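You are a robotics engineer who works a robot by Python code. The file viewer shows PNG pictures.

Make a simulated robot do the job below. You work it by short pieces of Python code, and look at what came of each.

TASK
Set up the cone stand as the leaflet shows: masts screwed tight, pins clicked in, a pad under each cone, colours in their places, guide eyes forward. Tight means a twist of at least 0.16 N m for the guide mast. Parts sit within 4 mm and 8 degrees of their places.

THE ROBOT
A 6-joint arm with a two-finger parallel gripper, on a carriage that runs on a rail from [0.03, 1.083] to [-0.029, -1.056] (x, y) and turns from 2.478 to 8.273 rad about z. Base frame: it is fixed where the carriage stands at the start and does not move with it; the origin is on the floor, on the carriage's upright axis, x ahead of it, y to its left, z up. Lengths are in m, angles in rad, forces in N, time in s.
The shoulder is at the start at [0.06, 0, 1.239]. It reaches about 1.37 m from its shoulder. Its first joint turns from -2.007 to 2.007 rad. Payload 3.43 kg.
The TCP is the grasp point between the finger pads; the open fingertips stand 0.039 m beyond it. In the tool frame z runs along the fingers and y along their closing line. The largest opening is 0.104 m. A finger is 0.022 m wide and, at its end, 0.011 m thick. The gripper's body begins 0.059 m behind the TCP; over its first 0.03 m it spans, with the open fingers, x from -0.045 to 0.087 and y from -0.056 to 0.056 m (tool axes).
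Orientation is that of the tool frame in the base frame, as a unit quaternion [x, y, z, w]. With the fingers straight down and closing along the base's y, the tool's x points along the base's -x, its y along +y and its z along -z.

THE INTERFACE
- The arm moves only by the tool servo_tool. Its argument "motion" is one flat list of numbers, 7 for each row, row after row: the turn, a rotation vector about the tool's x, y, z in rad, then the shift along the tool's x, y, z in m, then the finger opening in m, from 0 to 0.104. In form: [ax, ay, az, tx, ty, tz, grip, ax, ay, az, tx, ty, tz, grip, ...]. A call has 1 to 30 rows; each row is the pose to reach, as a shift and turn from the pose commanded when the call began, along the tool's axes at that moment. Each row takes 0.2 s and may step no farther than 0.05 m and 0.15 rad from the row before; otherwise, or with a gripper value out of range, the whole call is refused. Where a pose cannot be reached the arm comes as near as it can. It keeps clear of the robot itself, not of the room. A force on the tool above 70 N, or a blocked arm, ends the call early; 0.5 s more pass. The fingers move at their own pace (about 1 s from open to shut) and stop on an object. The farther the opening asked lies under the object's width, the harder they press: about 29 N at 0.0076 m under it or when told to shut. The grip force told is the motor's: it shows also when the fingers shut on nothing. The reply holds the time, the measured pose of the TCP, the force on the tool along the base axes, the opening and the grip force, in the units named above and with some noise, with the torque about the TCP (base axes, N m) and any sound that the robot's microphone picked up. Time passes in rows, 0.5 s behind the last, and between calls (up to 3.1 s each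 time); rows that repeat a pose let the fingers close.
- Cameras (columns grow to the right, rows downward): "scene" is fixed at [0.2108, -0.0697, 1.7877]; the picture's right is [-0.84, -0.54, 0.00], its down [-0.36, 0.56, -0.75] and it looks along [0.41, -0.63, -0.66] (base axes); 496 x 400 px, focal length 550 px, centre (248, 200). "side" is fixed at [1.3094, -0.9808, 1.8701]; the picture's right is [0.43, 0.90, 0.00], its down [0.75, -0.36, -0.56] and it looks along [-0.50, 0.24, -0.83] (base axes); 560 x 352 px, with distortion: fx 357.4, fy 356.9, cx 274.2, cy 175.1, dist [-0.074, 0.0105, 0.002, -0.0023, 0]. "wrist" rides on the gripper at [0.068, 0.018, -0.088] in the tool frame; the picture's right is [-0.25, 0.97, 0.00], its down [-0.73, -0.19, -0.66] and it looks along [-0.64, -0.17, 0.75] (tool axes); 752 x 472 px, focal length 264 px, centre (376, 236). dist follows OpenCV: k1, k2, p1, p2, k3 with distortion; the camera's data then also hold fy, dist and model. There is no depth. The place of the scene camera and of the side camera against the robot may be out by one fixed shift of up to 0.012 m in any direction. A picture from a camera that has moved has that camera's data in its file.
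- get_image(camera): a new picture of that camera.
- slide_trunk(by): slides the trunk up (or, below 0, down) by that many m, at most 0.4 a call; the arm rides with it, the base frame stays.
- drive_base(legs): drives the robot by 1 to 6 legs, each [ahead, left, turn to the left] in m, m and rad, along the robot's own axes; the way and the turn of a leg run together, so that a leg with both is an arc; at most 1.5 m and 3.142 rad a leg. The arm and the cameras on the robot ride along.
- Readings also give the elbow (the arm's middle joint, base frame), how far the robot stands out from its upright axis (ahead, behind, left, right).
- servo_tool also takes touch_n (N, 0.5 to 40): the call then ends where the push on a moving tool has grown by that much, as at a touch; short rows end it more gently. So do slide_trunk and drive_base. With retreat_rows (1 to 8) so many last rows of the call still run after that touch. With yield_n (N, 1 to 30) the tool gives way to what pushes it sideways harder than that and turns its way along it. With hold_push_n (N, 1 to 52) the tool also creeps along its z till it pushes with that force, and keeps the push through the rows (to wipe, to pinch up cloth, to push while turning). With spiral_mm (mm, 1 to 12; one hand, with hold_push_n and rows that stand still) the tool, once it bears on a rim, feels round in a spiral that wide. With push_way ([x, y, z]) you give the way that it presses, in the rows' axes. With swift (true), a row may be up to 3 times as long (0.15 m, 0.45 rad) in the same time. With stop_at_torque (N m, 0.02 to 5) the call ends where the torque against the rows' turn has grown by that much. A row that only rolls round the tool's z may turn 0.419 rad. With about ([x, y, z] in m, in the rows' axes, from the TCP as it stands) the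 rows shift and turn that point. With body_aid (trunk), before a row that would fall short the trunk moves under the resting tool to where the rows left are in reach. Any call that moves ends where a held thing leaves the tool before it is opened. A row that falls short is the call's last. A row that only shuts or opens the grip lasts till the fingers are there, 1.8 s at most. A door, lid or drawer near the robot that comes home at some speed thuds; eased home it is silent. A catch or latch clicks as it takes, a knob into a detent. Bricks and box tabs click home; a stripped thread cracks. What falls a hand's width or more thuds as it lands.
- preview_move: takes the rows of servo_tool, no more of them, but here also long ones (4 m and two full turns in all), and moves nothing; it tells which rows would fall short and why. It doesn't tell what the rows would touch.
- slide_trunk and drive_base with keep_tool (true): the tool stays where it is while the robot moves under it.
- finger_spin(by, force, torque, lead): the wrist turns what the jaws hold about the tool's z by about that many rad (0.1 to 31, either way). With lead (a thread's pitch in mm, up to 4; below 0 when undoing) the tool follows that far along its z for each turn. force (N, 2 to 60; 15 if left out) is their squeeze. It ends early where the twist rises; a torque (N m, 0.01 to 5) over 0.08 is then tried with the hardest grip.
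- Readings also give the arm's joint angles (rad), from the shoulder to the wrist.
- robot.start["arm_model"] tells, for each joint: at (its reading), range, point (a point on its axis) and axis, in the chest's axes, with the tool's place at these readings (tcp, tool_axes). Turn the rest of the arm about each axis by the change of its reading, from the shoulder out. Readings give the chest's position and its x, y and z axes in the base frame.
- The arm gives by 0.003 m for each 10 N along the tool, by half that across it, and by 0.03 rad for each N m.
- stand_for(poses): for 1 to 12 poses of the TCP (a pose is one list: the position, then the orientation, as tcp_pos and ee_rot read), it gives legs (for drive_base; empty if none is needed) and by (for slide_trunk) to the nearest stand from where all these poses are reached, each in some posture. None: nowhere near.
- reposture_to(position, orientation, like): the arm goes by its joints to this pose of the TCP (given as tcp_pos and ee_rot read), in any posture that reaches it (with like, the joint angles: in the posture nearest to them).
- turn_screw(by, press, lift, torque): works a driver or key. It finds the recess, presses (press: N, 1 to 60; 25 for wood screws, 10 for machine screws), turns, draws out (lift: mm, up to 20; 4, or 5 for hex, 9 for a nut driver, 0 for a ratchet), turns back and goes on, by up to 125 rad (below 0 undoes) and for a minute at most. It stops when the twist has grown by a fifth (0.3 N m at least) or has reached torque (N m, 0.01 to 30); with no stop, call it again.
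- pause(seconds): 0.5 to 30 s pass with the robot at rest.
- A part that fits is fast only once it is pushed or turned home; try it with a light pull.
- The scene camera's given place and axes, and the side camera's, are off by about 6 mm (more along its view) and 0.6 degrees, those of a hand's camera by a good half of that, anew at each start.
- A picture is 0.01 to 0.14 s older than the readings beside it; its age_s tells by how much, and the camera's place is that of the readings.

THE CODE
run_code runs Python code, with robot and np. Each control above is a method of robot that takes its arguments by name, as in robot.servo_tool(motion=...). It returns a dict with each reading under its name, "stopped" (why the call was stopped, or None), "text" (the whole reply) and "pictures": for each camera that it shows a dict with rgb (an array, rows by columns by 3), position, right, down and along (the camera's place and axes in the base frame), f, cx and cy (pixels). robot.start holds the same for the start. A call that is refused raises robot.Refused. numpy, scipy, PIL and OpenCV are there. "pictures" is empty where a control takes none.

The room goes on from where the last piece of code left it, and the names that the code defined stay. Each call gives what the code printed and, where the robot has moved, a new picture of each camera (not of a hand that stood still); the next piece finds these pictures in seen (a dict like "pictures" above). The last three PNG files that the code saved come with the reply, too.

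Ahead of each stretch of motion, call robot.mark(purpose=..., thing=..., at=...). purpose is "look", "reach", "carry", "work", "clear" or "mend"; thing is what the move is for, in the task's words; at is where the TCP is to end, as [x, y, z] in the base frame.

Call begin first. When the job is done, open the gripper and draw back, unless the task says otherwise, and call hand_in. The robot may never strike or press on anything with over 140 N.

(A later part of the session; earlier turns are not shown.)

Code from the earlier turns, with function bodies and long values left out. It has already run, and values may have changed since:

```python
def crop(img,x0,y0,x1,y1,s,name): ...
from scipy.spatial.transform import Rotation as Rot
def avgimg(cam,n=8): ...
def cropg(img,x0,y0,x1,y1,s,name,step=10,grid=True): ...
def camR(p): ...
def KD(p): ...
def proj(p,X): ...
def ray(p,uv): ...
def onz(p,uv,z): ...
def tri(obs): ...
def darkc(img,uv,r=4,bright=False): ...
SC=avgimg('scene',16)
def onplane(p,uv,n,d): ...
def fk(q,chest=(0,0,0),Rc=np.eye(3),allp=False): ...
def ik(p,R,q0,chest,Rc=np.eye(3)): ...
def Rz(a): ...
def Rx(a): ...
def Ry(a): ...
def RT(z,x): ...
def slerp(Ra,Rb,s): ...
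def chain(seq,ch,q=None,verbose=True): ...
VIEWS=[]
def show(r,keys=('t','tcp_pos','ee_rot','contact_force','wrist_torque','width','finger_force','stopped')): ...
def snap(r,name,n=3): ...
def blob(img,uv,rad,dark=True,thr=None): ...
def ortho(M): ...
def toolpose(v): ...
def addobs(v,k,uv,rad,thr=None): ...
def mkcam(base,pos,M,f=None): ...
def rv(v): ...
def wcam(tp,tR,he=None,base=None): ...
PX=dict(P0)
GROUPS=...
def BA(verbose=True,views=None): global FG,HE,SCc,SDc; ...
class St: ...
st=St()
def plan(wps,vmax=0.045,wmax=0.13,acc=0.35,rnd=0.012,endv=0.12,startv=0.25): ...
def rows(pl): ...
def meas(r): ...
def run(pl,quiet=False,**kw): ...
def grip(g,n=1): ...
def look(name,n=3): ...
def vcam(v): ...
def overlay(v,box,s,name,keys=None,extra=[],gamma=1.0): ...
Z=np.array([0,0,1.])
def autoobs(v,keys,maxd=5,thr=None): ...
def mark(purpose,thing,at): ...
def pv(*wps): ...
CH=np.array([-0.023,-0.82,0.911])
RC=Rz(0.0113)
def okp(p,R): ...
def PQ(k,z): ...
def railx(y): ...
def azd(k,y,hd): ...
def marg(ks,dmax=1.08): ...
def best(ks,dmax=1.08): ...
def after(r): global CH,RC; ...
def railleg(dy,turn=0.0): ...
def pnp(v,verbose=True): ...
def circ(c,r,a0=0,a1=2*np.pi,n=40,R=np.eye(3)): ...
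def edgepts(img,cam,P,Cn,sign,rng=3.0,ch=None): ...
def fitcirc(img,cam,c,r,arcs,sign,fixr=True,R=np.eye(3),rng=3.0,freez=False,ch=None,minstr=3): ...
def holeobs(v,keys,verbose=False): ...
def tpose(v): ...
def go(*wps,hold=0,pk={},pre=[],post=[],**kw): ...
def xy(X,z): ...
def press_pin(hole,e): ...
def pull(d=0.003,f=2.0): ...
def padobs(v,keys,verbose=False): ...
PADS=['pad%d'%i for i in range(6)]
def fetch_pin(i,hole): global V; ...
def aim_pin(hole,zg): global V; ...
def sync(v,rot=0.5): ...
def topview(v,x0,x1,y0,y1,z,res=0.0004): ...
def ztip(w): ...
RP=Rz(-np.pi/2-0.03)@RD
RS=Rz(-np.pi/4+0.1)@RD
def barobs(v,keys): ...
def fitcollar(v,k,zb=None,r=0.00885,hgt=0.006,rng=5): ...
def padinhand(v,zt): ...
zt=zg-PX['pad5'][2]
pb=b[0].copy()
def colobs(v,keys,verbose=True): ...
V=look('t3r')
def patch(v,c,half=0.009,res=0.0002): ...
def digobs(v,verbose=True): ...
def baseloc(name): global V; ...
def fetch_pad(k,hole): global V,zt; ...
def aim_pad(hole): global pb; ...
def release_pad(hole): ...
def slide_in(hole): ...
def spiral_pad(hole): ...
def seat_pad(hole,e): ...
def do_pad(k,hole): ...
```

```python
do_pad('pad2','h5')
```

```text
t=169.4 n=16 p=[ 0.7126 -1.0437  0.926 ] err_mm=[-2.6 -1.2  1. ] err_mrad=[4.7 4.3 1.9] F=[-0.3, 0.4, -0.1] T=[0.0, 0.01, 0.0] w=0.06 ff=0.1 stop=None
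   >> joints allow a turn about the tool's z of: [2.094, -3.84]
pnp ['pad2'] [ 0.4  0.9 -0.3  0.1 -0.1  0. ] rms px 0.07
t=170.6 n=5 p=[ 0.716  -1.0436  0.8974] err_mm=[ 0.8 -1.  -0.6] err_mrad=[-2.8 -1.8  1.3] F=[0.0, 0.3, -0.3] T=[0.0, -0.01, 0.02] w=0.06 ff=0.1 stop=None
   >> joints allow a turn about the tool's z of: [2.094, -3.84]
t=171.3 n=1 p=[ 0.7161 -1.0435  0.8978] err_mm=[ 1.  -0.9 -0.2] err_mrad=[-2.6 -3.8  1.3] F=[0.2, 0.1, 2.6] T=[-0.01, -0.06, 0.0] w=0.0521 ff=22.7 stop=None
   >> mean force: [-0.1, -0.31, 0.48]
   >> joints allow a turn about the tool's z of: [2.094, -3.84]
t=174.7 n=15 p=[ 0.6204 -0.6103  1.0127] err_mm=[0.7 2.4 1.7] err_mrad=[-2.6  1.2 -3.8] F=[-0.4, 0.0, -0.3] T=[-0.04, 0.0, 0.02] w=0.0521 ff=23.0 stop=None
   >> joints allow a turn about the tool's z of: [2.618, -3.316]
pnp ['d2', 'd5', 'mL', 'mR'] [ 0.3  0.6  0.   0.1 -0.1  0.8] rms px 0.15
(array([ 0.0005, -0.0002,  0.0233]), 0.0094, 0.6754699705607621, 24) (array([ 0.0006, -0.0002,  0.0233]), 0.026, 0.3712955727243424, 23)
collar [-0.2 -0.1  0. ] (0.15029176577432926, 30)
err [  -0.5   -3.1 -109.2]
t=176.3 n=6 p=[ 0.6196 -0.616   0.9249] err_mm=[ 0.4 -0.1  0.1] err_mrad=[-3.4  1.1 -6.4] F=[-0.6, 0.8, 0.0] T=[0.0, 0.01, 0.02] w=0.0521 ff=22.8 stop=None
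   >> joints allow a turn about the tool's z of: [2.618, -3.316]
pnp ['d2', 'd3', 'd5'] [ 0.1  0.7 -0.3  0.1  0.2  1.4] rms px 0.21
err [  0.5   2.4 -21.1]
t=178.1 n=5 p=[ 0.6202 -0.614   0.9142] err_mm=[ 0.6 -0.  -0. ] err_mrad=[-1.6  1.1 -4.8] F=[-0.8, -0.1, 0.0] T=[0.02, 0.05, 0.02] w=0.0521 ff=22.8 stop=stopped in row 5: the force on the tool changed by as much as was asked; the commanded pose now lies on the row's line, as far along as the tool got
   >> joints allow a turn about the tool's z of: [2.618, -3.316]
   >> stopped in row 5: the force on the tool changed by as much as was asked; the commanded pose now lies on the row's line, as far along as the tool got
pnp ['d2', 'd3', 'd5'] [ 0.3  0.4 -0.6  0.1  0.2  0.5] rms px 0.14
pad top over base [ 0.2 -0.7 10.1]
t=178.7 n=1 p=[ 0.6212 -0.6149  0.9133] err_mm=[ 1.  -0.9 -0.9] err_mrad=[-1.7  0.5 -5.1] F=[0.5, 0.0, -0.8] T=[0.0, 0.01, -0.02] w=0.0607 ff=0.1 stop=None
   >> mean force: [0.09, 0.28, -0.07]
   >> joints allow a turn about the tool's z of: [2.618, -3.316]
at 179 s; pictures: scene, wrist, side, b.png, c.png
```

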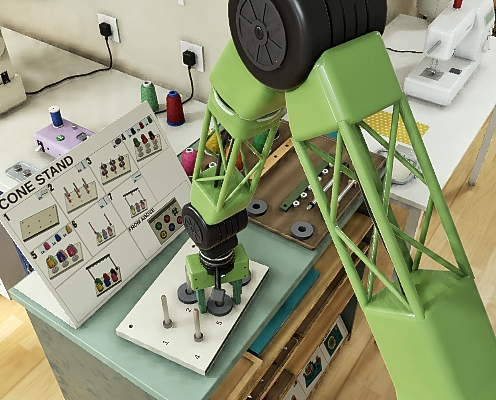

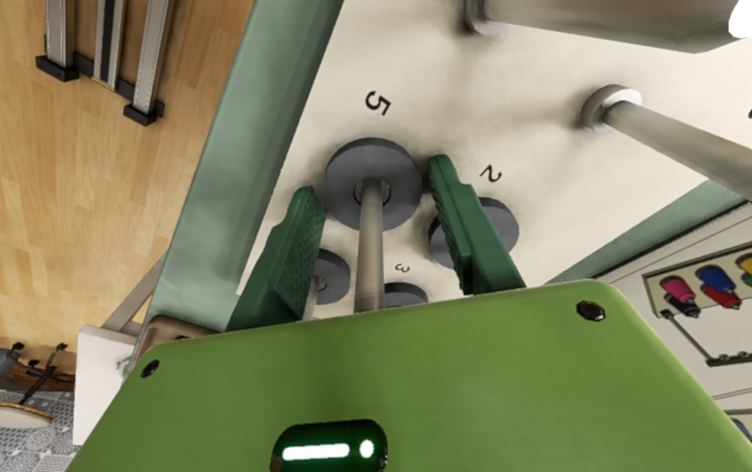

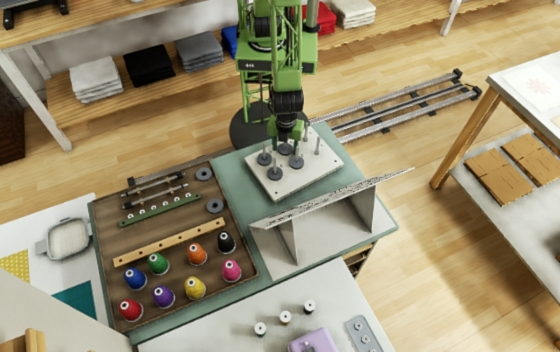

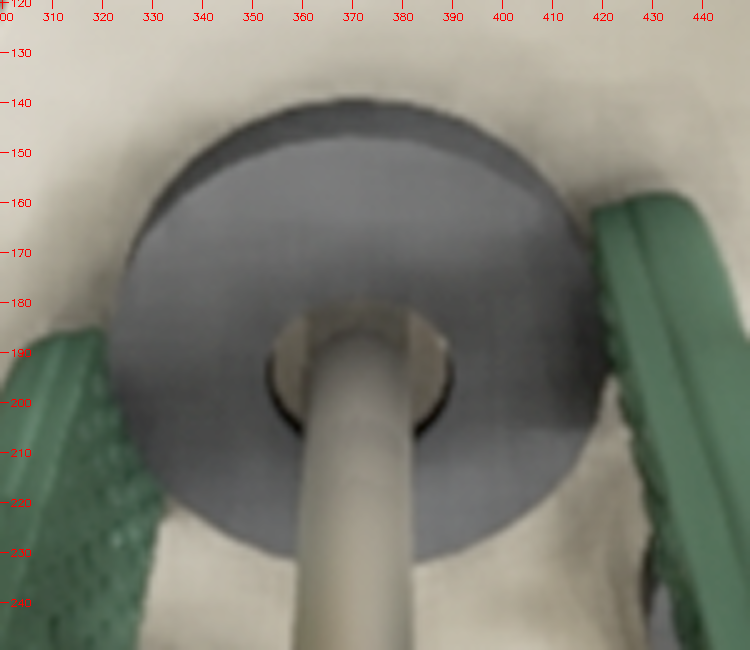

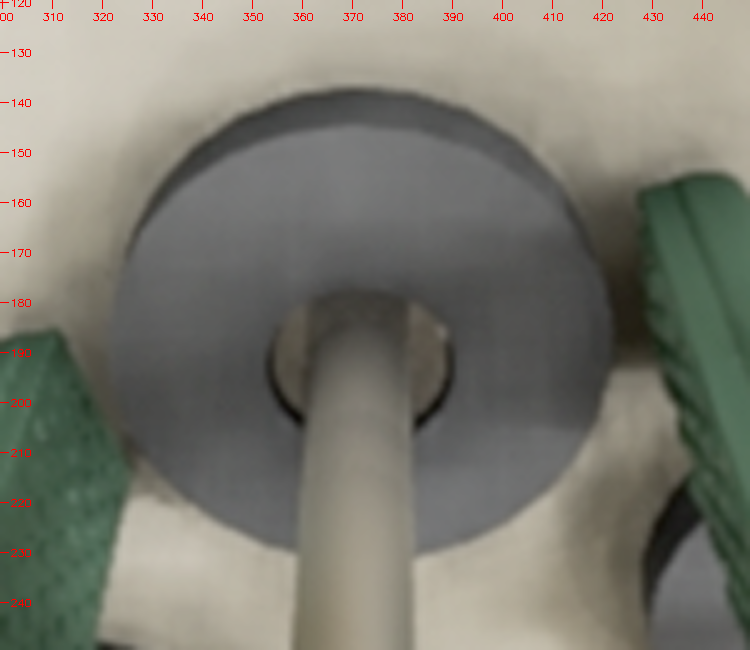

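```python
def tang(X):
    d=X[:2]-(CH[:2]+0.06*RC[0,:2]); d/=np.linalg.norm(d); return np.array([-d[1],d[0],0])
def fetch_pad(k,hole):
    global V,zt
    g=xy(PX[k],0.925)+0.002*tang(PX[k])
    mark('reach','pad',xy(PX[k],0.898))
    go((xy(st.p,1.028),st.R,0.061),(xy(0.22*st.p+0.78*g,1.018),slerp(RS,RP,0.85),0.06),(xy(g,0.965),RP,0.06),(g,RP,0.06),pk=dict(rnd=0.01))
    V=look(k+'h'); padobs(V,PADS); pnp(V); assert k in V['obs']; sync(V)
    g=xy(onz(vcam(V),V['obs'][k],PX[k][2]),0.898)
    go((xy(g,0.912),RP,0.06),(g,RP,0.06),pk=dict(rnd=0.003,vmax=0.012))
    grip(0.045); zt=st.mp[2]-PX[k][2]; PADS.remove(k)
    assert 0.049<st.r['width']<0.054
    h=xy(PX[hole],1.011)-0.0025*tang(PX[hole])
    mark('carry','pad onto pin '+hole[1],xy(PX[hole],0.914))
    far=np.linalg.norm((h-st.p)[:2])
    go((xy(st.p,0.96),RP,None),(xy(st.p+(h-st.p)*min(0.4,0.10/far),1.028),slerp(RP,RS,0.35),None),(xy(h,1.03),RS,None),(h,RS,None),pk=dict(rnd=0.01))
do_pad('pad1','h1')
```

```text
t=181.9 n=14 p=[ 0.7201 -0.9106  0.9253] err_mm=[0.1 0.4 0.3] err_mrad=[-0.8 -0.7 -0.7] F=[0.8, 0.1, 0.4] T=[0.03, -0.01, -0.02] w=0.0601 ff=0.1 stop=None
   >> joints allow a turn about the tool's z of: [1.92, -3.84]
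pnp ['pad0', 'pad1'] [ 0.7  0.6 -0.2  0.1 -0.2 -0.3] rms px 0.06
t=183.2 n=5 p=[ 0.717  -0.9146  0.8992] err_mm=[-1.8 -2.   1.2] err_mrad=[-0.4 -0.9 -0.2] F=[-0.5, -0.4, -0.4] T=[0.03, 0.02, -0.04] w=0.0601 ff=0.0 stop=None
   >> joints allow a turn about the tool's z of: [1.92, -3.84]
t=184.0 n=1 p=[ 0.7171 -0.9144  0.8991] err_mm=[-1.8 -1.9  1.1] err_mrad=[-0.5 -1.  -0.1] F=[0.7, 0.5, -0.6] T=[-0.03, 0.02, 0.0] w=0.0521 ff=22.7 stop=None
   >> mean force: [-0.06, 0.37, 0.34]
   >> joints allow a turn about the tool's z of: [1.92, -3.84]
t=187.2 n=14 p=[ 0.6813 -0.5243  1.011 ] err_mm=[ 1.3 -1.  -0. ] err_mrad=[ 0.4  5.2 -4.7] F=[-0.3, 0.4, -0.5] T=[0.0, 0.02, 0.0] w=0.0521 ff=22.9 stop=None
   >> joints allow a turn about the tool's z of: [2.443, -3.491]
pnp ['d1', 'mL', 'mR'] [ 0.1  0.5 -0.3  0.2  0.  -0.2] rms px 0.09
(array([ 0.0007, -0.0004,  0.0246]), 0.0094, 0.8656872571192546, 24) (array([ 0.0011, -0.0004,  0.0246]), 0.026, 0.12876729913986387, 24)
collar [-0.  -0.2  0. ] (0.13854051295494416, 30)
err [   0.     2.6 -105.9]
t=188.8 n=6 p=[ 0.6802 -0.5211  0.9304] err_mm=[ 0.2 -0.4  2.3] err_mrad=[-5.7  1.5  2.2] F=[0.7, 0.5, -0.7] T=[0.02, -0.02, 0.02] w=0.0521 ff=23.0 stop=None
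   >> joints allow a turn about the tool's z of: [2.443, -3.491]
pnp ['d1', 'mL'] [ 0.5  0.6 -1.  -0.   0.1 -0.1] rms px 0.13
err [  0.7  -0.5 -24.5]
t=190.6 n=5 p=[ 0.68   -0.5209  0.9152] err_mm=[-0.3  0.   1.1] err_mrad=[-6.3  0.6  1.7] F=[-0.1, -0.7, -0.2] T=[-0.01, -0.02, -0.01] w=0.0521 ff=22.3 stop=stopped in row 5: the force on the tool changed by as much as was asked; the commanded pose now lies on the row's line, as far along as the tool got
   >> joints allow a turn about the tool's z of: [2.443, -3.491]
   >> stopped in row 5: the force on the tool changed by as much as was asked; the commanded pose now lies on the row's line, as far along as the tool got
pnp ['d1', 'mL'] [ 1.2  0.  -0.7 -0.1  0.1 -0. ] rms px 0.12
pad top over base [-0.1  0.1  9.7]
t=191.1 n=1 p=[ 0.68   -0.5208  0.9152] err_mm=[0.  0.1 0. ] err_mrad=[-6.3  0.6  1.7] F=[-0.4, 0.2, -0.1] T=[0.02, -0.02, -0.02] w=0.0607 ff=0.1 stop=None
   >> mean force: [-0.23, -0.2, -0.12]
   >> joints allow a turn about the tool's z of: [2.443, -3.491]
at 191 s; pictures: scene, wrist, side, b.png, c.png
```

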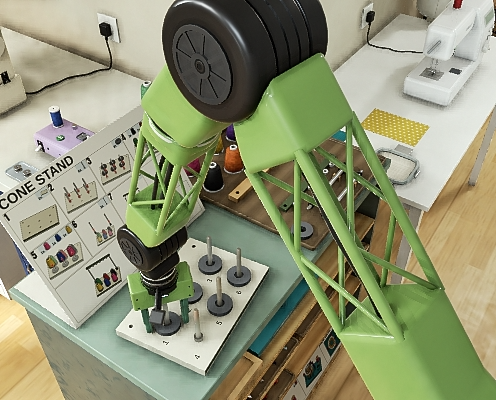

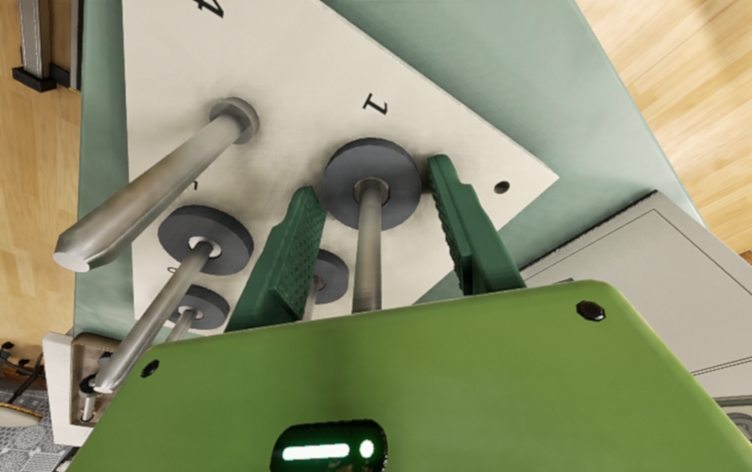

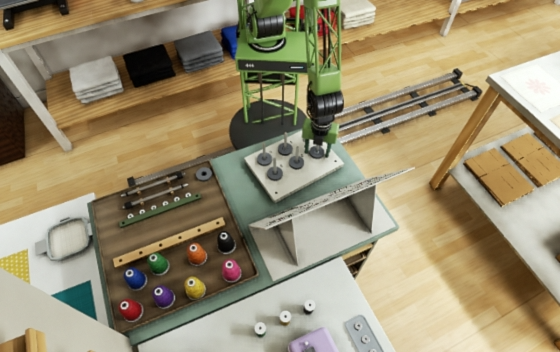

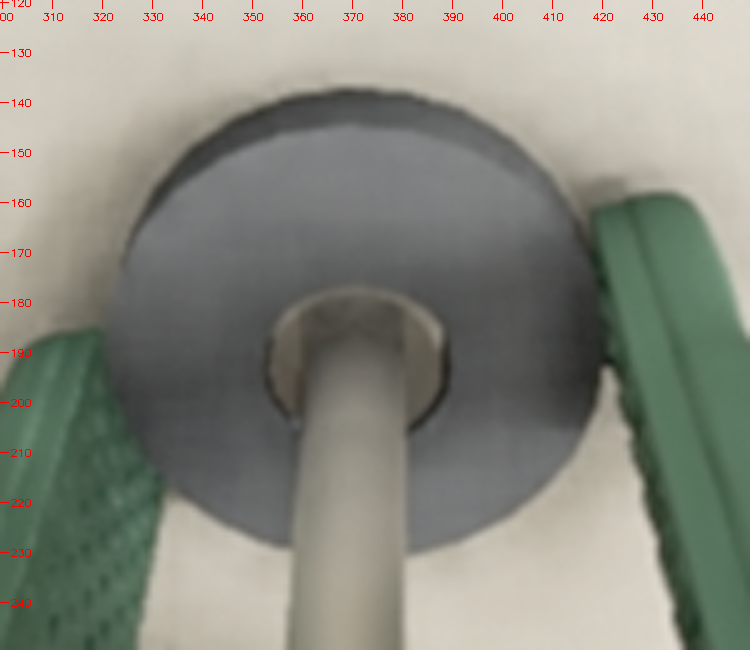

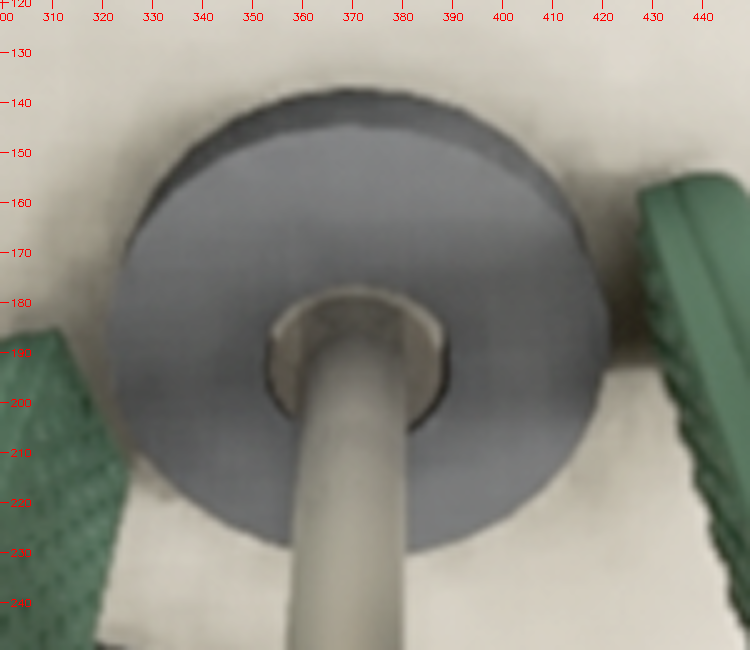

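```python
def fetch_pad(k,hole):
    global V,zt
    g=xy(PX[k],0.925)+0.002*tang(PX[k])
    mark('reach','pad',xy(PX[k],0.898))
    go((xy(st.p,1.028),st.R,0.061),(xy(0.22*st.p+0.78*g,1.018),slerp(RS,RP,0.85),0.06),(xy(g,0.965),RP,0.06),(g,RP,0.06),pk=dict(rnd=0.01))
    V=look(k+'h'); padobs(V,PADS); pnp(V); assert k in V['obs']; sync(V)
    g=xy(onz(vcam(V),V['obs'][k],PX[k][2]),0.898)+np.array([0.001,0,0])
    r=go((xy(g,0.912),RP,0.06),(g,RP,0.06),pk=dict(rnd=0.003,vmax=0.012),touch_n=6)
    assert st.mp[2]<0.901
    grip(0.045); zt=st.mp[2]-PX[k][2]; PADS.remove(k)
    assert 0.049<st.r['width']<0.054
    h=xy(PX[hole],1.011)-0.0025*tang(PX[hole])
    mark('carry','pad onto pin '+hole[1],xy(PX[hole],0.914))
    far=np.linalg.norm((h-st.p)[:2])
    go((xy(st.p,0.96),RP,None),(xy(st.p+(h-st.p)*min(0.4,0.10/far),1.028),slerp(RP,RS,0.35),None),(xy(h,1.03),RS,None),(h,RS,None),pk=dict(rnd=0.01))
do_pad('pad0','h4')
```

```text
t=194.6 n=15 p=[ 0.5854 -0.9036  0.9269] err_mm=[-3.  -1.8  1.9] err_mrad=[-2.   0.1 -1. ] F=[0.0, -0.2, 0.5] T=[0.01, -0.02, -0.02] w=0.0607 ff=0.0 stop=None
   >> joints allow a turn about the tool's z of: [2.094, -3.84]
pnp ['pad0'] [ 0.6  1.2 -0.4  0.1 -0.1  0. ] rms px 0.08
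t=196.1 n=5 p=[ 0.589  -0.9045  0.8973] err_mm=[ 1.  -1.2 -0.7] err_mrad=[-2.1  0.2 -0.9] F=[1.4, 1.8, 5.3] T=[0.15, 0.05, -0.05] w=0.0606 ff=0.0 stop=None
   >> joints allow a turn about the tool's z of: [2.094, -3.84]
t=196.9 n=1 p=[ 0.5892 -0.9048  0.8967] err_mm=[ 1.2 -1.5 -1.3] err_mrad=[-0.2  0.1 -1.4] F=[-0.2, -0.1, -0.1] T=[0.02, 0.02, -0.02] w=0.0499 ff=13.6 stop=None
   >> mean force: [-0.03, 0.61, 2.17]
   >> joints allow a turn about the tool's z of: [2.094, -3.84]
t=200.0 n=13 p=[ 0.6127 -0.5294  1.0089] err_mm=[ 2.4  1.2 -2.1] err_mrad=[-6.1  2.2 -2.9] F=[0.1, -0.3, 1.2] T=[-0.04, -0.03, -0.03] w=0.0499 ff=13.7 stop=None
   >> joints allow a turn about the tool's z of: [2.443, -3.491]
pnp ['d1', 'd3', 'd4', 'mL'] [ 0.5  0.6 -0.4  0.4 -0.1 -0.4] rms px 0.09
(array([-0.0007, -0.0004,  0.0223]), 0.0094, 0.8015824931571498, 24) (array([-0.0007, -0.0002,  0.0223]), 0.026, 0.5948876886628687, 22)
collar [-0. -0.  0.] (0.1315097137191602, 30)
err [  -2.7    1.5 -106.1]
t=201.6 n=6 p=[ 0.6103 -0.527   0.9273] err_mm=[ 2.6  2.2 -0.6] err_mrad=[-4.5  1.6 -4.2] F=[-0.1, 0.2, 0.1] T=[0.0, 0.0, -0.02] w=0.0499 ff=14.3 stop=None
   >> joints allow a turn about the tool's z of: [2.443, -3.491]
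pnp ['d1', 'd2', 'd4', 'mL'] [ 0.1  0.2 -0.8 -0.1  0.  -0.1] rms px 0.13
err [  0.2  -0.6 -24.1]
t=203.4 n=5 p=[ 0.6097 -0.5281  0.9121] err_mm=[ 2.1  1.2 -2.3] err_mrad=[-4.6  1.8 -3.6] F=[0.4, 0.5, 0.8] T=[0.03, 0.01, -0.01] w=0.0499 ff=13.7 stop=stopped in row 5: the force on the tool changed by as much as was asked; the commanded pose now lies on the row's line, as far along as the tool got
   >> joints allow a turn about the tool's z of: [2.443, -3.491]
   >> stopped in row 5: the force on the tool changed by as much as was asked; the commanded pose now lies on the row's line, as far along as the tool got
pnp ['d1', 'd2', 'd4', 'mL'] [ 0.4 -0.2  0.   0.  -0.1 -0.2] rms px 0.05
pad top over base [-0.4 -0.9  9.7]
t=203.9 n=1 p=[ 0.61   -0.5294  0.9132] err_mm=[ 0.2 -1.3  1.1] err_mrad=[-2.5  2.6 -4.5] F=[-1.3, -1.2, 3.6] T=[0.03, -0.03, 0.02] w=0.0604 ff=0.0 stop=None
   >> mean force: [-0.51, -0.63, 1.75]
   >> joints allow a turn about the tool's z of: [2.443, -3.491]
at 204 s; pictures: scene, wrist, side, b.png, c.png
```

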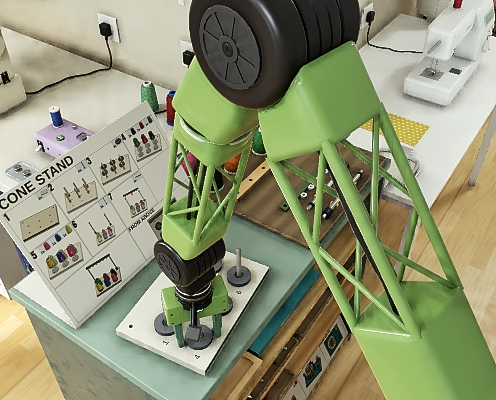

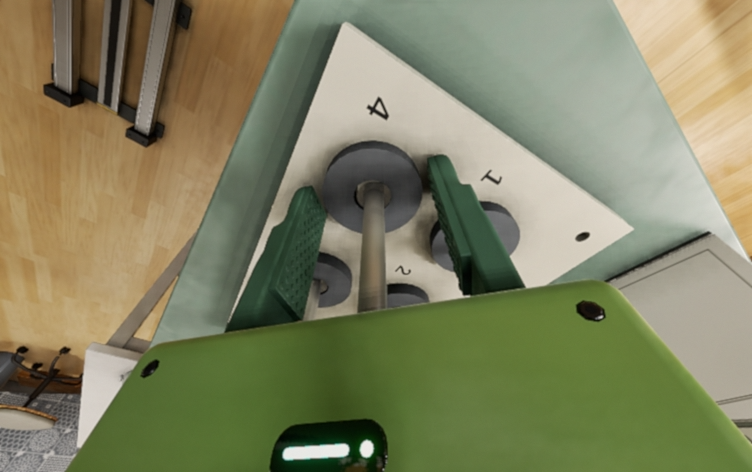

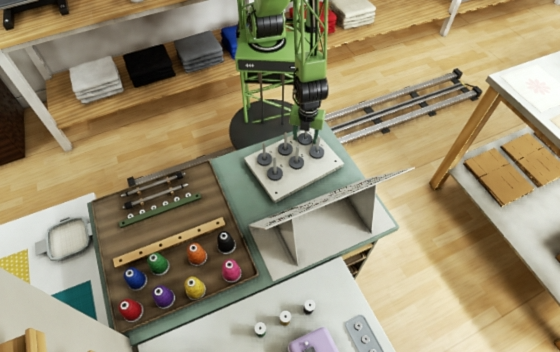

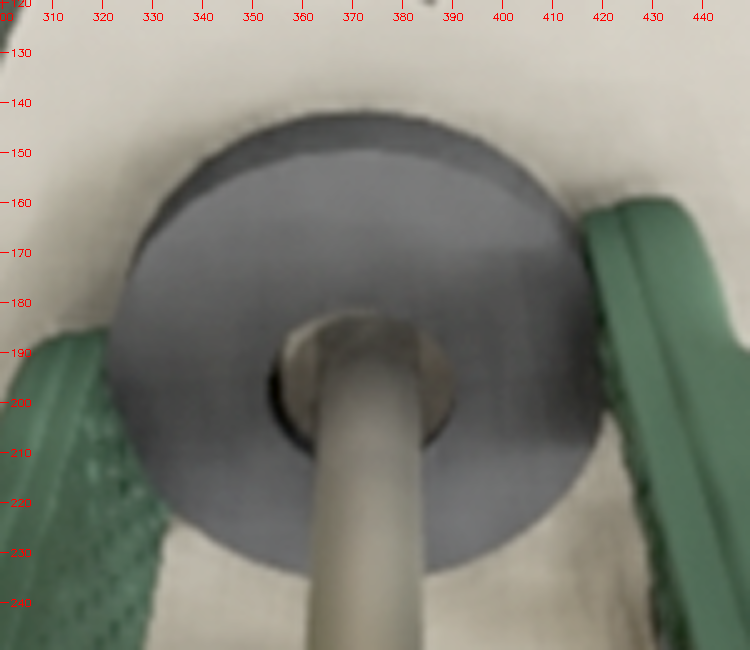

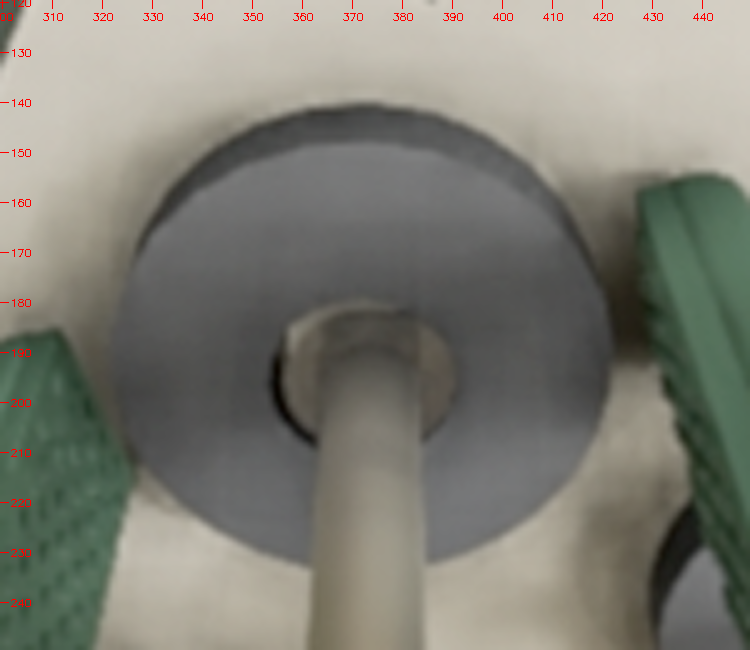

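```python
vb={v['name']:v for v in VIEWS}
v=vb['pin1g']; cam=vcam(v)
print('top hole',fitcirc(v['rgb'],cam,PX['orange'],0.0052,[(0,6.03)],+1,fixr=False),'tube',fitcirc(v['rgb'],cam,PX['orange'],0.009,[(-1.5,1.5)],-1,fixr=False))
v=vb['pin1h']; k='green'
zf=0.8647
prof=[(0.0,0.026),(0.004,0.024),(0.03,0.021),(0.058,0.017),(0.064,0.013)]
ex=np.vstack([circ(xy(PX[k],zf+h),r,n=30) for h,r in prof])
overlay(v,(160,170,260,270),10,'a.png',extra=ex,gamma=0.7)
overlay(vb['pin1h'],(0,160,500,330),3,'b.png',gamma=0.7)
SC2=avgimg('scene',4)
# wall corner: vertical edge in scene picture
for uv in((243,20),(243,100)): print([onz(SCc,uv,z).round(3) for z in(0.75,0.86,1.0,1.2)])
for uv in((0,262),(60,305),(125,338),(140,350)): print('side',[onz(SDc,uv,z).round(3) for z in(0.86,1.2,1.4)])
cropg(SC['rgb'],150,0,400,170,5,'c.png')
print({k:PX[k] for k in GROUPS[2]})
```

```text
top hole (array([ 0.8561, -1.0198,  0.9342]), np.float64(0.005596491818923033), 0.16307972021399647, 24) tube (array([ 0.8555, -1.0195,  0.9342]), np.float64(0.010083195814651842), 0.4169946243413591, 24)
[array([ 1.48 , -2.031,  0.75 ]), array([ 1.344, -1.822,  0.86 ]), array([ 1.172, -1.556,  1.   ]), array([ 0.925, -1.177,  1.2  ])]
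[array([ 1.119, -1.473,  0.75 ]), array([ 1.022, -1.324,  0.86 ]), array([ 0.898, -1.133,  1.   ]), array([ 0.722, -0.861,  1.2  ])]
side [array([ 0.614, -1.575,  0.86 ]), array([ 0.85 , -1.374,  1.2  ]), array([ 0.989, -1.256,  1.4  ])]
side [array([ 0.825, -1.418,  0.86 ]), array([ 0.99, -1.27,  1.2 ]), array([ 1.087, -1.183,  1.4  ])]
side [array([ 0.988, -1.269,  0.86 ]), array([ 1.098, -1.172,  1.2  ]), array([ 1.162, -1.114,  1.4  ])]
side [array([ 1.034, -1.24 ,  0.86 ]), array([ 1.128, -1.152,  1.2  ]), array([ 1.183, -1.101,  1.4  ])]
{'black': array([ 0.8586, -0.929 ,  0.9342]), 'pink': array([ 0.9443, -0.9465,  0.9342]), 'yellow': array([ 0.9472, -1.0557,  0.9342]), 'orange': array([ 0.8562, -1.019 ,  0.9342]), 'purple': array([ 0.9334, -1.141 ,  0.9342]), 'red': array([ 0.9308, -1.2315,  0.9342]), 'blue': array([ 0.852 , -1.1988,  0.9342]), 'green': array([ 0.8369, -1.1282,  0.9342])}
at 204 s; pictures: a.png, b.png, c.png
```

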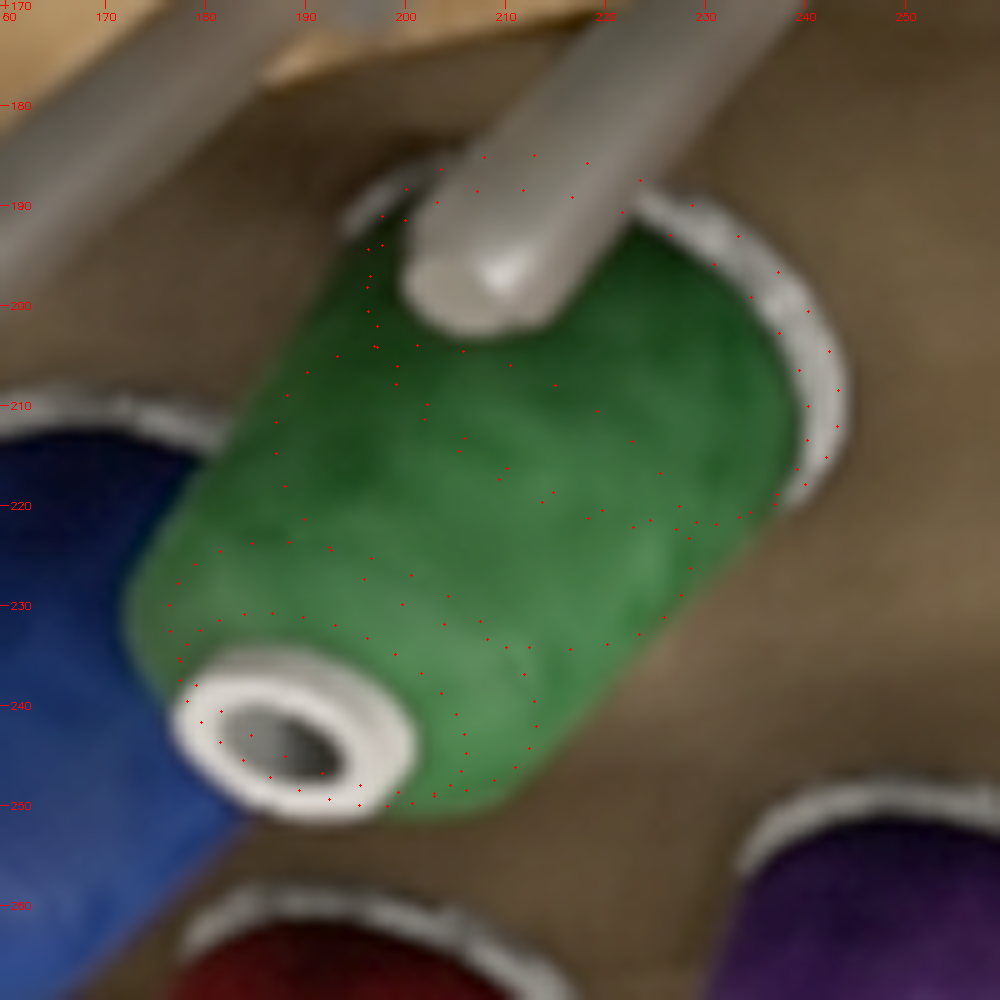

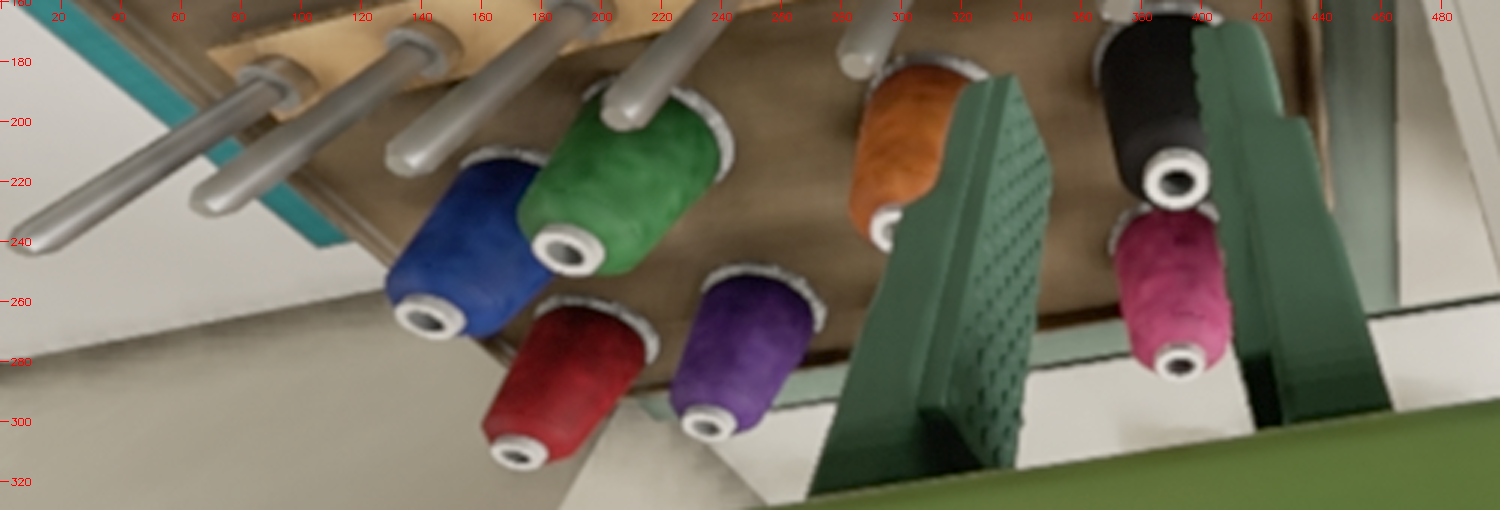

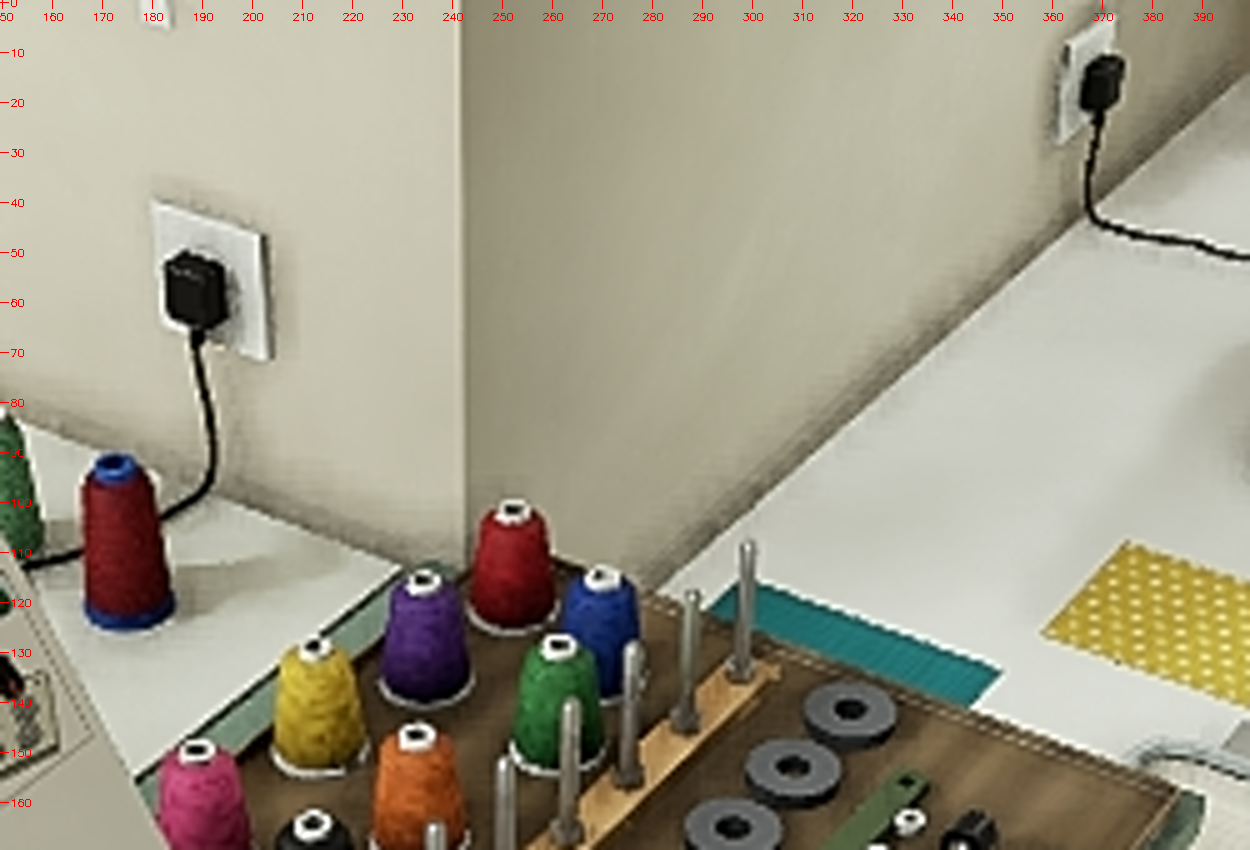

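```python
v=vb['pin1h']; cam=vcam(v)
a=onz(SCc,(242,100),1.0)[:2]; b_=onz(SCc,(242,100),0.86)[:2]; n=np.r_[-(b_-a)[1],(b_-a)[0],0]; n/=np.linalg.norm(n)
print('corner',[onplane(cam,uv,n,n[:2]@a) for uv in((205,294),(186,328))])
ZF=0.8647
def conetop(v,k,cam=None,c0=None):
    cam=cam or vcam(v); c0=PX[k] if c0 is None else c0
    cs=[fitcirc(v['rgb'],cam,c0+np.array([dx,dy,0]),0.0056,[(0,6.03)],+1,fixr=False,rng=4,minstr=4) for dx,dy in((0,0),(0.002,0),(-0.002,0),(0,0.002),(0,-0.002))]
    return min(cs,key=lambda c:(c[2] if c[3]>10 else 9)+0.05*(24-c[3])+500*abs(c[1]-0.0056))
def reach_cone(k,R=RS,via=[]):
    global V
    g=xy(PX[k],0.985)+0.0015*tang(PX[k])
    mark('reach',k+' cone',xy(PX[k],0.934))
    go((xy(st.p,1.022),st.R,0.06),*via,(xy(g,1.02),R,0.056),(g,R,0.056),pk=dict(rnd=0.01))
    V=look(k+'h'); c=conetop(V,k); print(k,((c[0]-PX[k])*1000).round(1),c[1:])
    overlay(V,(280,90,480,260),5,'a.png',keys=[k],extra=np.vstack([circ(c[0],c[1],n=16),circ(xy(c[0],ZF),0.027)]),gamma=0.8)
    return c
c=reach_cone('green')
```

```text
corner [array([ 1.0036, -1.2899,  0.8436]), array([ 0.9944, -1.2758,  0.9151])]
t=208.4 n=20 p=[ 0.8387 -1.1296  0.9872] err_mm=[ 0.8 -2.5  2.2] err_mrad=[0.2 2.9 0.8] F=[-0.3, -0.5, -0.1] T=[-0.04, 0.0, 0.03] w=0.0564 ff=0.1 stop=None
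   >> joints allow a turn about the tool's z of: [2.967, -2.967]
green [-1.1 -0.9  0. ] (np.float64(0.005865769308524641), 0.0912084553946328, 24)
at 208 s; pictures: scene, wrist, side, a.png
```

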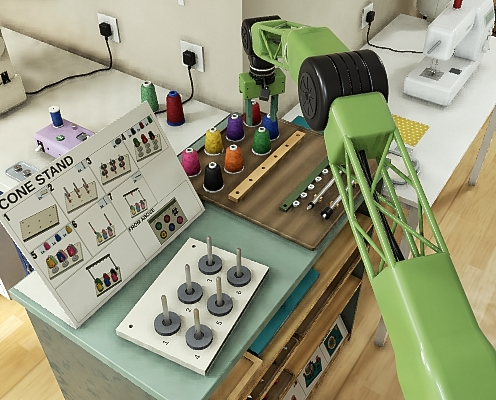

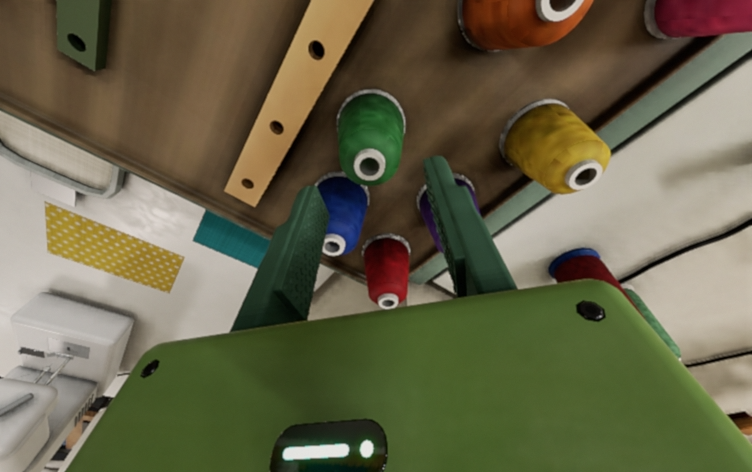

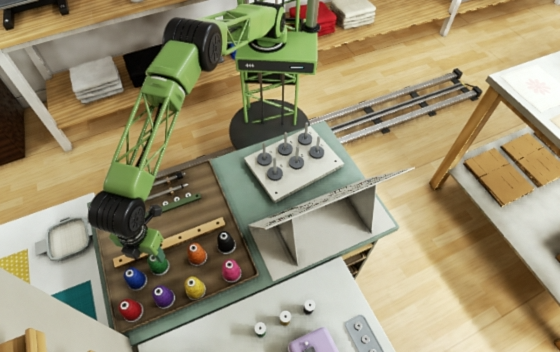

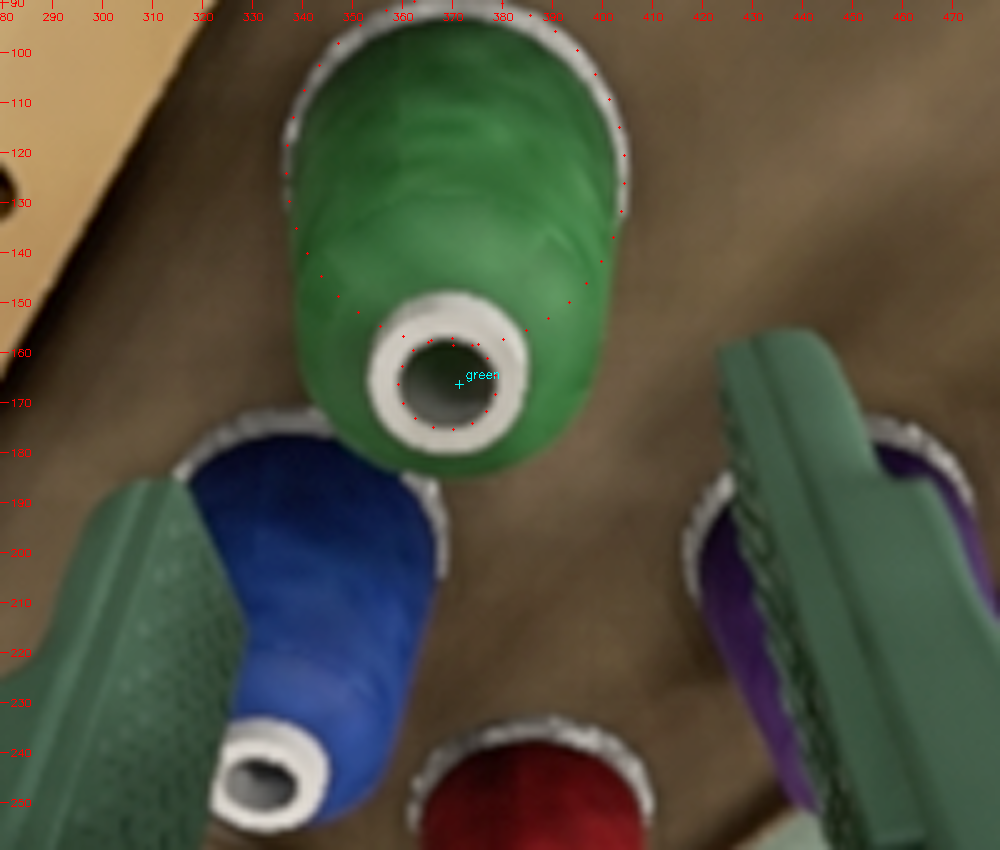

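```python
def grip_cone(k,c,R=RS,zg=0.934,shift=np.zeros(3)):
    global V,cb,ct,RCONE
    sync(V); g=xy(c[0],zg)+shift
    go((g+0.03*Z,R,0.056),(g,R,0.054),pk=dict(rnd=0.003,vmax=0.02))
    grip(0.035)
    assert 0.036<st.r['width']<0.05
    V=look(k+'g'); p,Rt=tpose(V); RCONE=Rt.T.copy()   # upright frame of the cone in tool axes
    c=conetop(V,k,c0=xy(g-shift,PX[k][2])); ct=Rt.T@(c[0]-p); print('top in hand',ct,c[1:])
    cb=ct+Rt.T@(-(PX[k][2]-ZF)*Z)
def carry_cone(k,hole,R=RS,via=[]):
    off=R@cb; zh=PX[hole][2]+0.090+0.007-off[2]
    h=xy(PX[hole]-off,zh)-0.002*tang(PX[hole])
    mark('carry',k+' cone onto pin '+hole[1],xy(h,zh-0.087))
    go((xy(st.p,zh+0.005),R,None),*[(xy(v,zh+0.015),R,None) for v in via],(xy(h,zh+0.022),R,None),(h,R,None),pk=dict(rnd=0.01))
def aim_cone(k,hole):
    p,R=baseloc(hole+'ch'); cam=vcam(V); Ru=R@RCONE
    c=conetop(V,k,c0=p+R@ct); d=R.T@(c[0]-p)-ct
    a=np.arctan2(*(cam['position']-p)[1::-1])
    f=fitcirc(V['rgb'],cam,p+R@cb+0.001*Z,0.0272,[(a-1.2,a+1.2)],0,fixr=True,rng=4,minstr=1)
    bot=p+R@(cb+d); print('top moved in hand',(d*1000).round(1),c[1:],'flange',((f[0]-bot)*1000).round(1),f[2:])
    e=PX[hole]+0.09*Z-bot; print('err',(e*1000).round(1),'tilt',Rot.from_matrix(Ru).as_rotvec())
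    overlay(V,(270,70,490,260),5,'b.png',extra=np.vstack([circ(c[0],c[1],n=16),circ(bot,0.0272),circ(PX[hole]+0.01*Z,0.026),circ(PX[hole]+0.01*Z,0.0094,n=20)]),gamma=0.8)
    return e
grip_cone('green',c); carry_cone('green','h1'); e=aim_cone('green','h1')
```

```text
t=210.1 n=6 p=[ 0.8343 -1.1282  0.9338] err_mm=[-1.5  0.9 -0.2] err_mrad=[-0.1  4.   1.7] F=[0.4, -0.1, -0.3] T=[0.02, -0.03, 0.01] w=0.0539 ff=0.0 stop=None
   >> joints allow a turn about the tool's z of: [2.967, -2.967]
t=210.7 n=1 p=[ 0.8343 -1.1282  0.9337] err_mm=[-1.5  1.  -0.3] err_mrad=[0.  4.1 1.7] F=[-0.3, -0.2, -0.5] T=[-0.01, -0.05, 0.02] w=0.0445 ff=23.5 stop=None
   >> mean force: [0.33, 0.08, 0.04]
   >> joints allow a turn about the tool's z of: [2.967, -2.967]
top in hand [-0.0016 -0.0005 -0.0005] (np.float64(0.005981824428681763), 0.12887853305181785, 24)
t=215.2 n=20 p=[ 0.6777 -0.5187  1.0464] err_mm=[-1.2  2.7  0.2] err_mrad=[-0.7  1.6 -0.3] F=[-0.3, 0.3, -0.3] T=[-0.02, -0.04, 0.0] w=0.0445 ff=23.5 stop=None
   >> joints allow a turn about the tool's z of: [2.443, -3.491]
   mR [-1.2 -0.6  0. ] 3.16 0.13 24 False
pnp ['d1', 'd5', 'mL'] [ 1.2 -0.1 -0.2 -0.1 -0.3  0.1] rms px 0.12
top moved in hand [ 0.  0. -0.] (np.float64(0.005949819873232061), 0.12463978654914683, 24) flange [-0.1  0.7  1. ] (0.8572306221765996, 24)
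err [ 0.4 -0.6 -6.9] tilt [-0.0008 -0.0028 -0.0018]
at 215 s; pictures: scene, wrist, side, b.png
```

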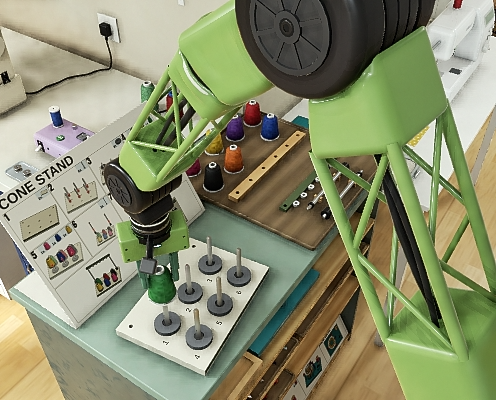

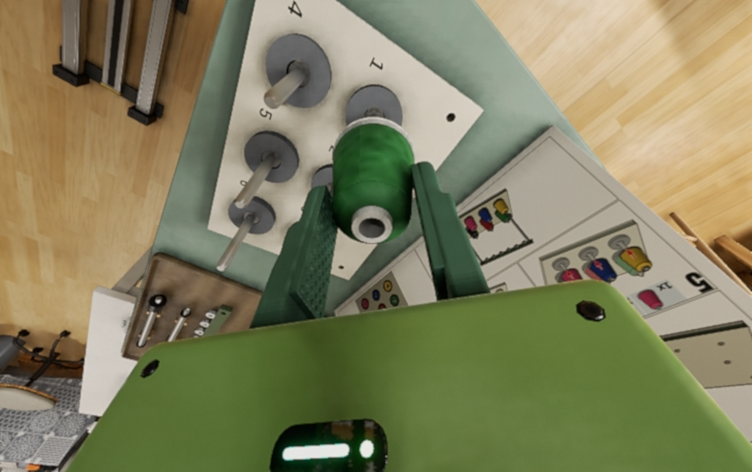

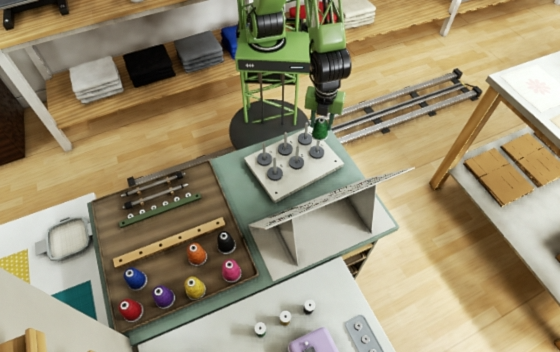

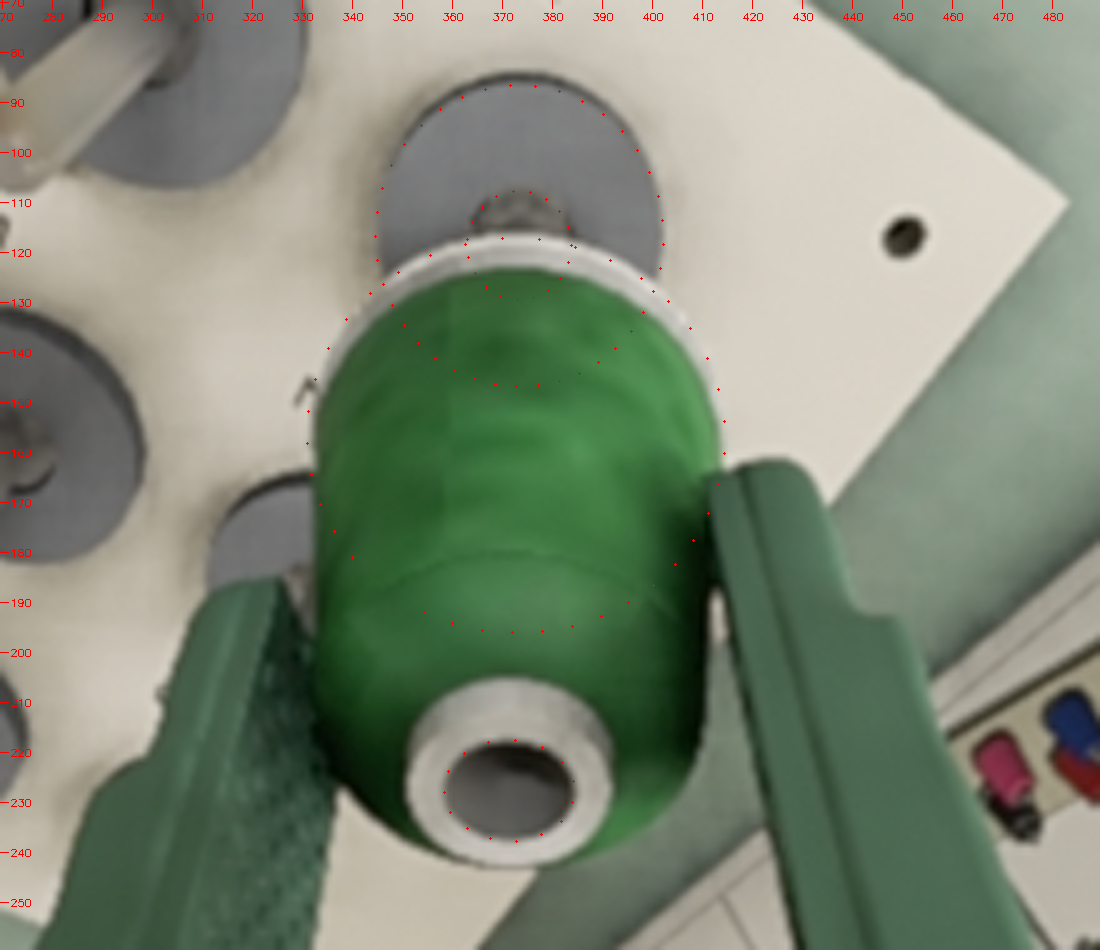

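```python
def seat_cone(k,hole,e):
    n=np.linalg.norm(e[:2]); d=np.r_[e[:2],0]
    t_=tang(PX[hole]); ct_=d@t_
    if ct_<0: d=d-t_*max(ct_,-0.0015)      # reversal of the first joint overshoots
    t=st.p+d; zs=st.p[2]+e[2]-0.080+0.0003
    pl=[(xy(t,st.p[2]-0.003),st.R,st.g)]+[(xy(t,z),st.R,st.g) for z in np.linspace(st.p[2]-0.003,zs,18)[1:]]
    r=run(pl,touch_n=7)
    p,R=baseloc(hole+'cs'); b=p+R@cb-PX[hole]; print('cone foot over base',(b*1000).round(1))
    overlay(V,(270,90,490,280),4,'c.png',gamma=0.8)
    return b[2]<0.0135
def release_cone(k):
    mark('clear',k+' cone',xy(st.p,1.02)); grip(0.056)
if seat_cone('green','h1',e): release_cone('green')
```

```text
t=219.6 n=18 p=[ 0.6783 -0.5218  0.9592] err_mm=[-1.  -0.3 -0.4] err_mrad=[1.2 4.1 0.4] F=[0.3, 0.0, -0.7] T=[-0.02, -0.03, 0.0] w=0.0445 ff=23.4 stop=stopped in row 18: the force on the tool changed by as much as was asked; the commanded pose now lies on the row's line, as far along as the tool got
   >> joints allow a turn about the tool's z of: [2.443, -3.491]
   >> stopped in row 18: the force on the tool changed by as much as was asked; the commanded pose now lies on the row's line, as far along as the tool got
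pnp ['d1', 'mL'] [ 0.6  0.6 -0.   0.1 -0.1  0.1] rms px 0.07
cone foot over base [-0.6 -1.7  9.9]
t=220.4 n=1 p=[ 0.6782 -0.5217  0.9592] err_mm=[-0.1  0.   0. ] err_mrad=[1.1 4.1 0.5] F=[-0.2, 0.5, 0.9] T=[0.01, 0.01, 0.0] w=0.0558 ff=0.0 stop=None
   >> mean force: [-0.12, -0.08, 0.37]
   >> joints allow a turn about the tool's z of: [2.443, -3.491]
at 220 s; pictures: scene, wrist, side, c.png
```

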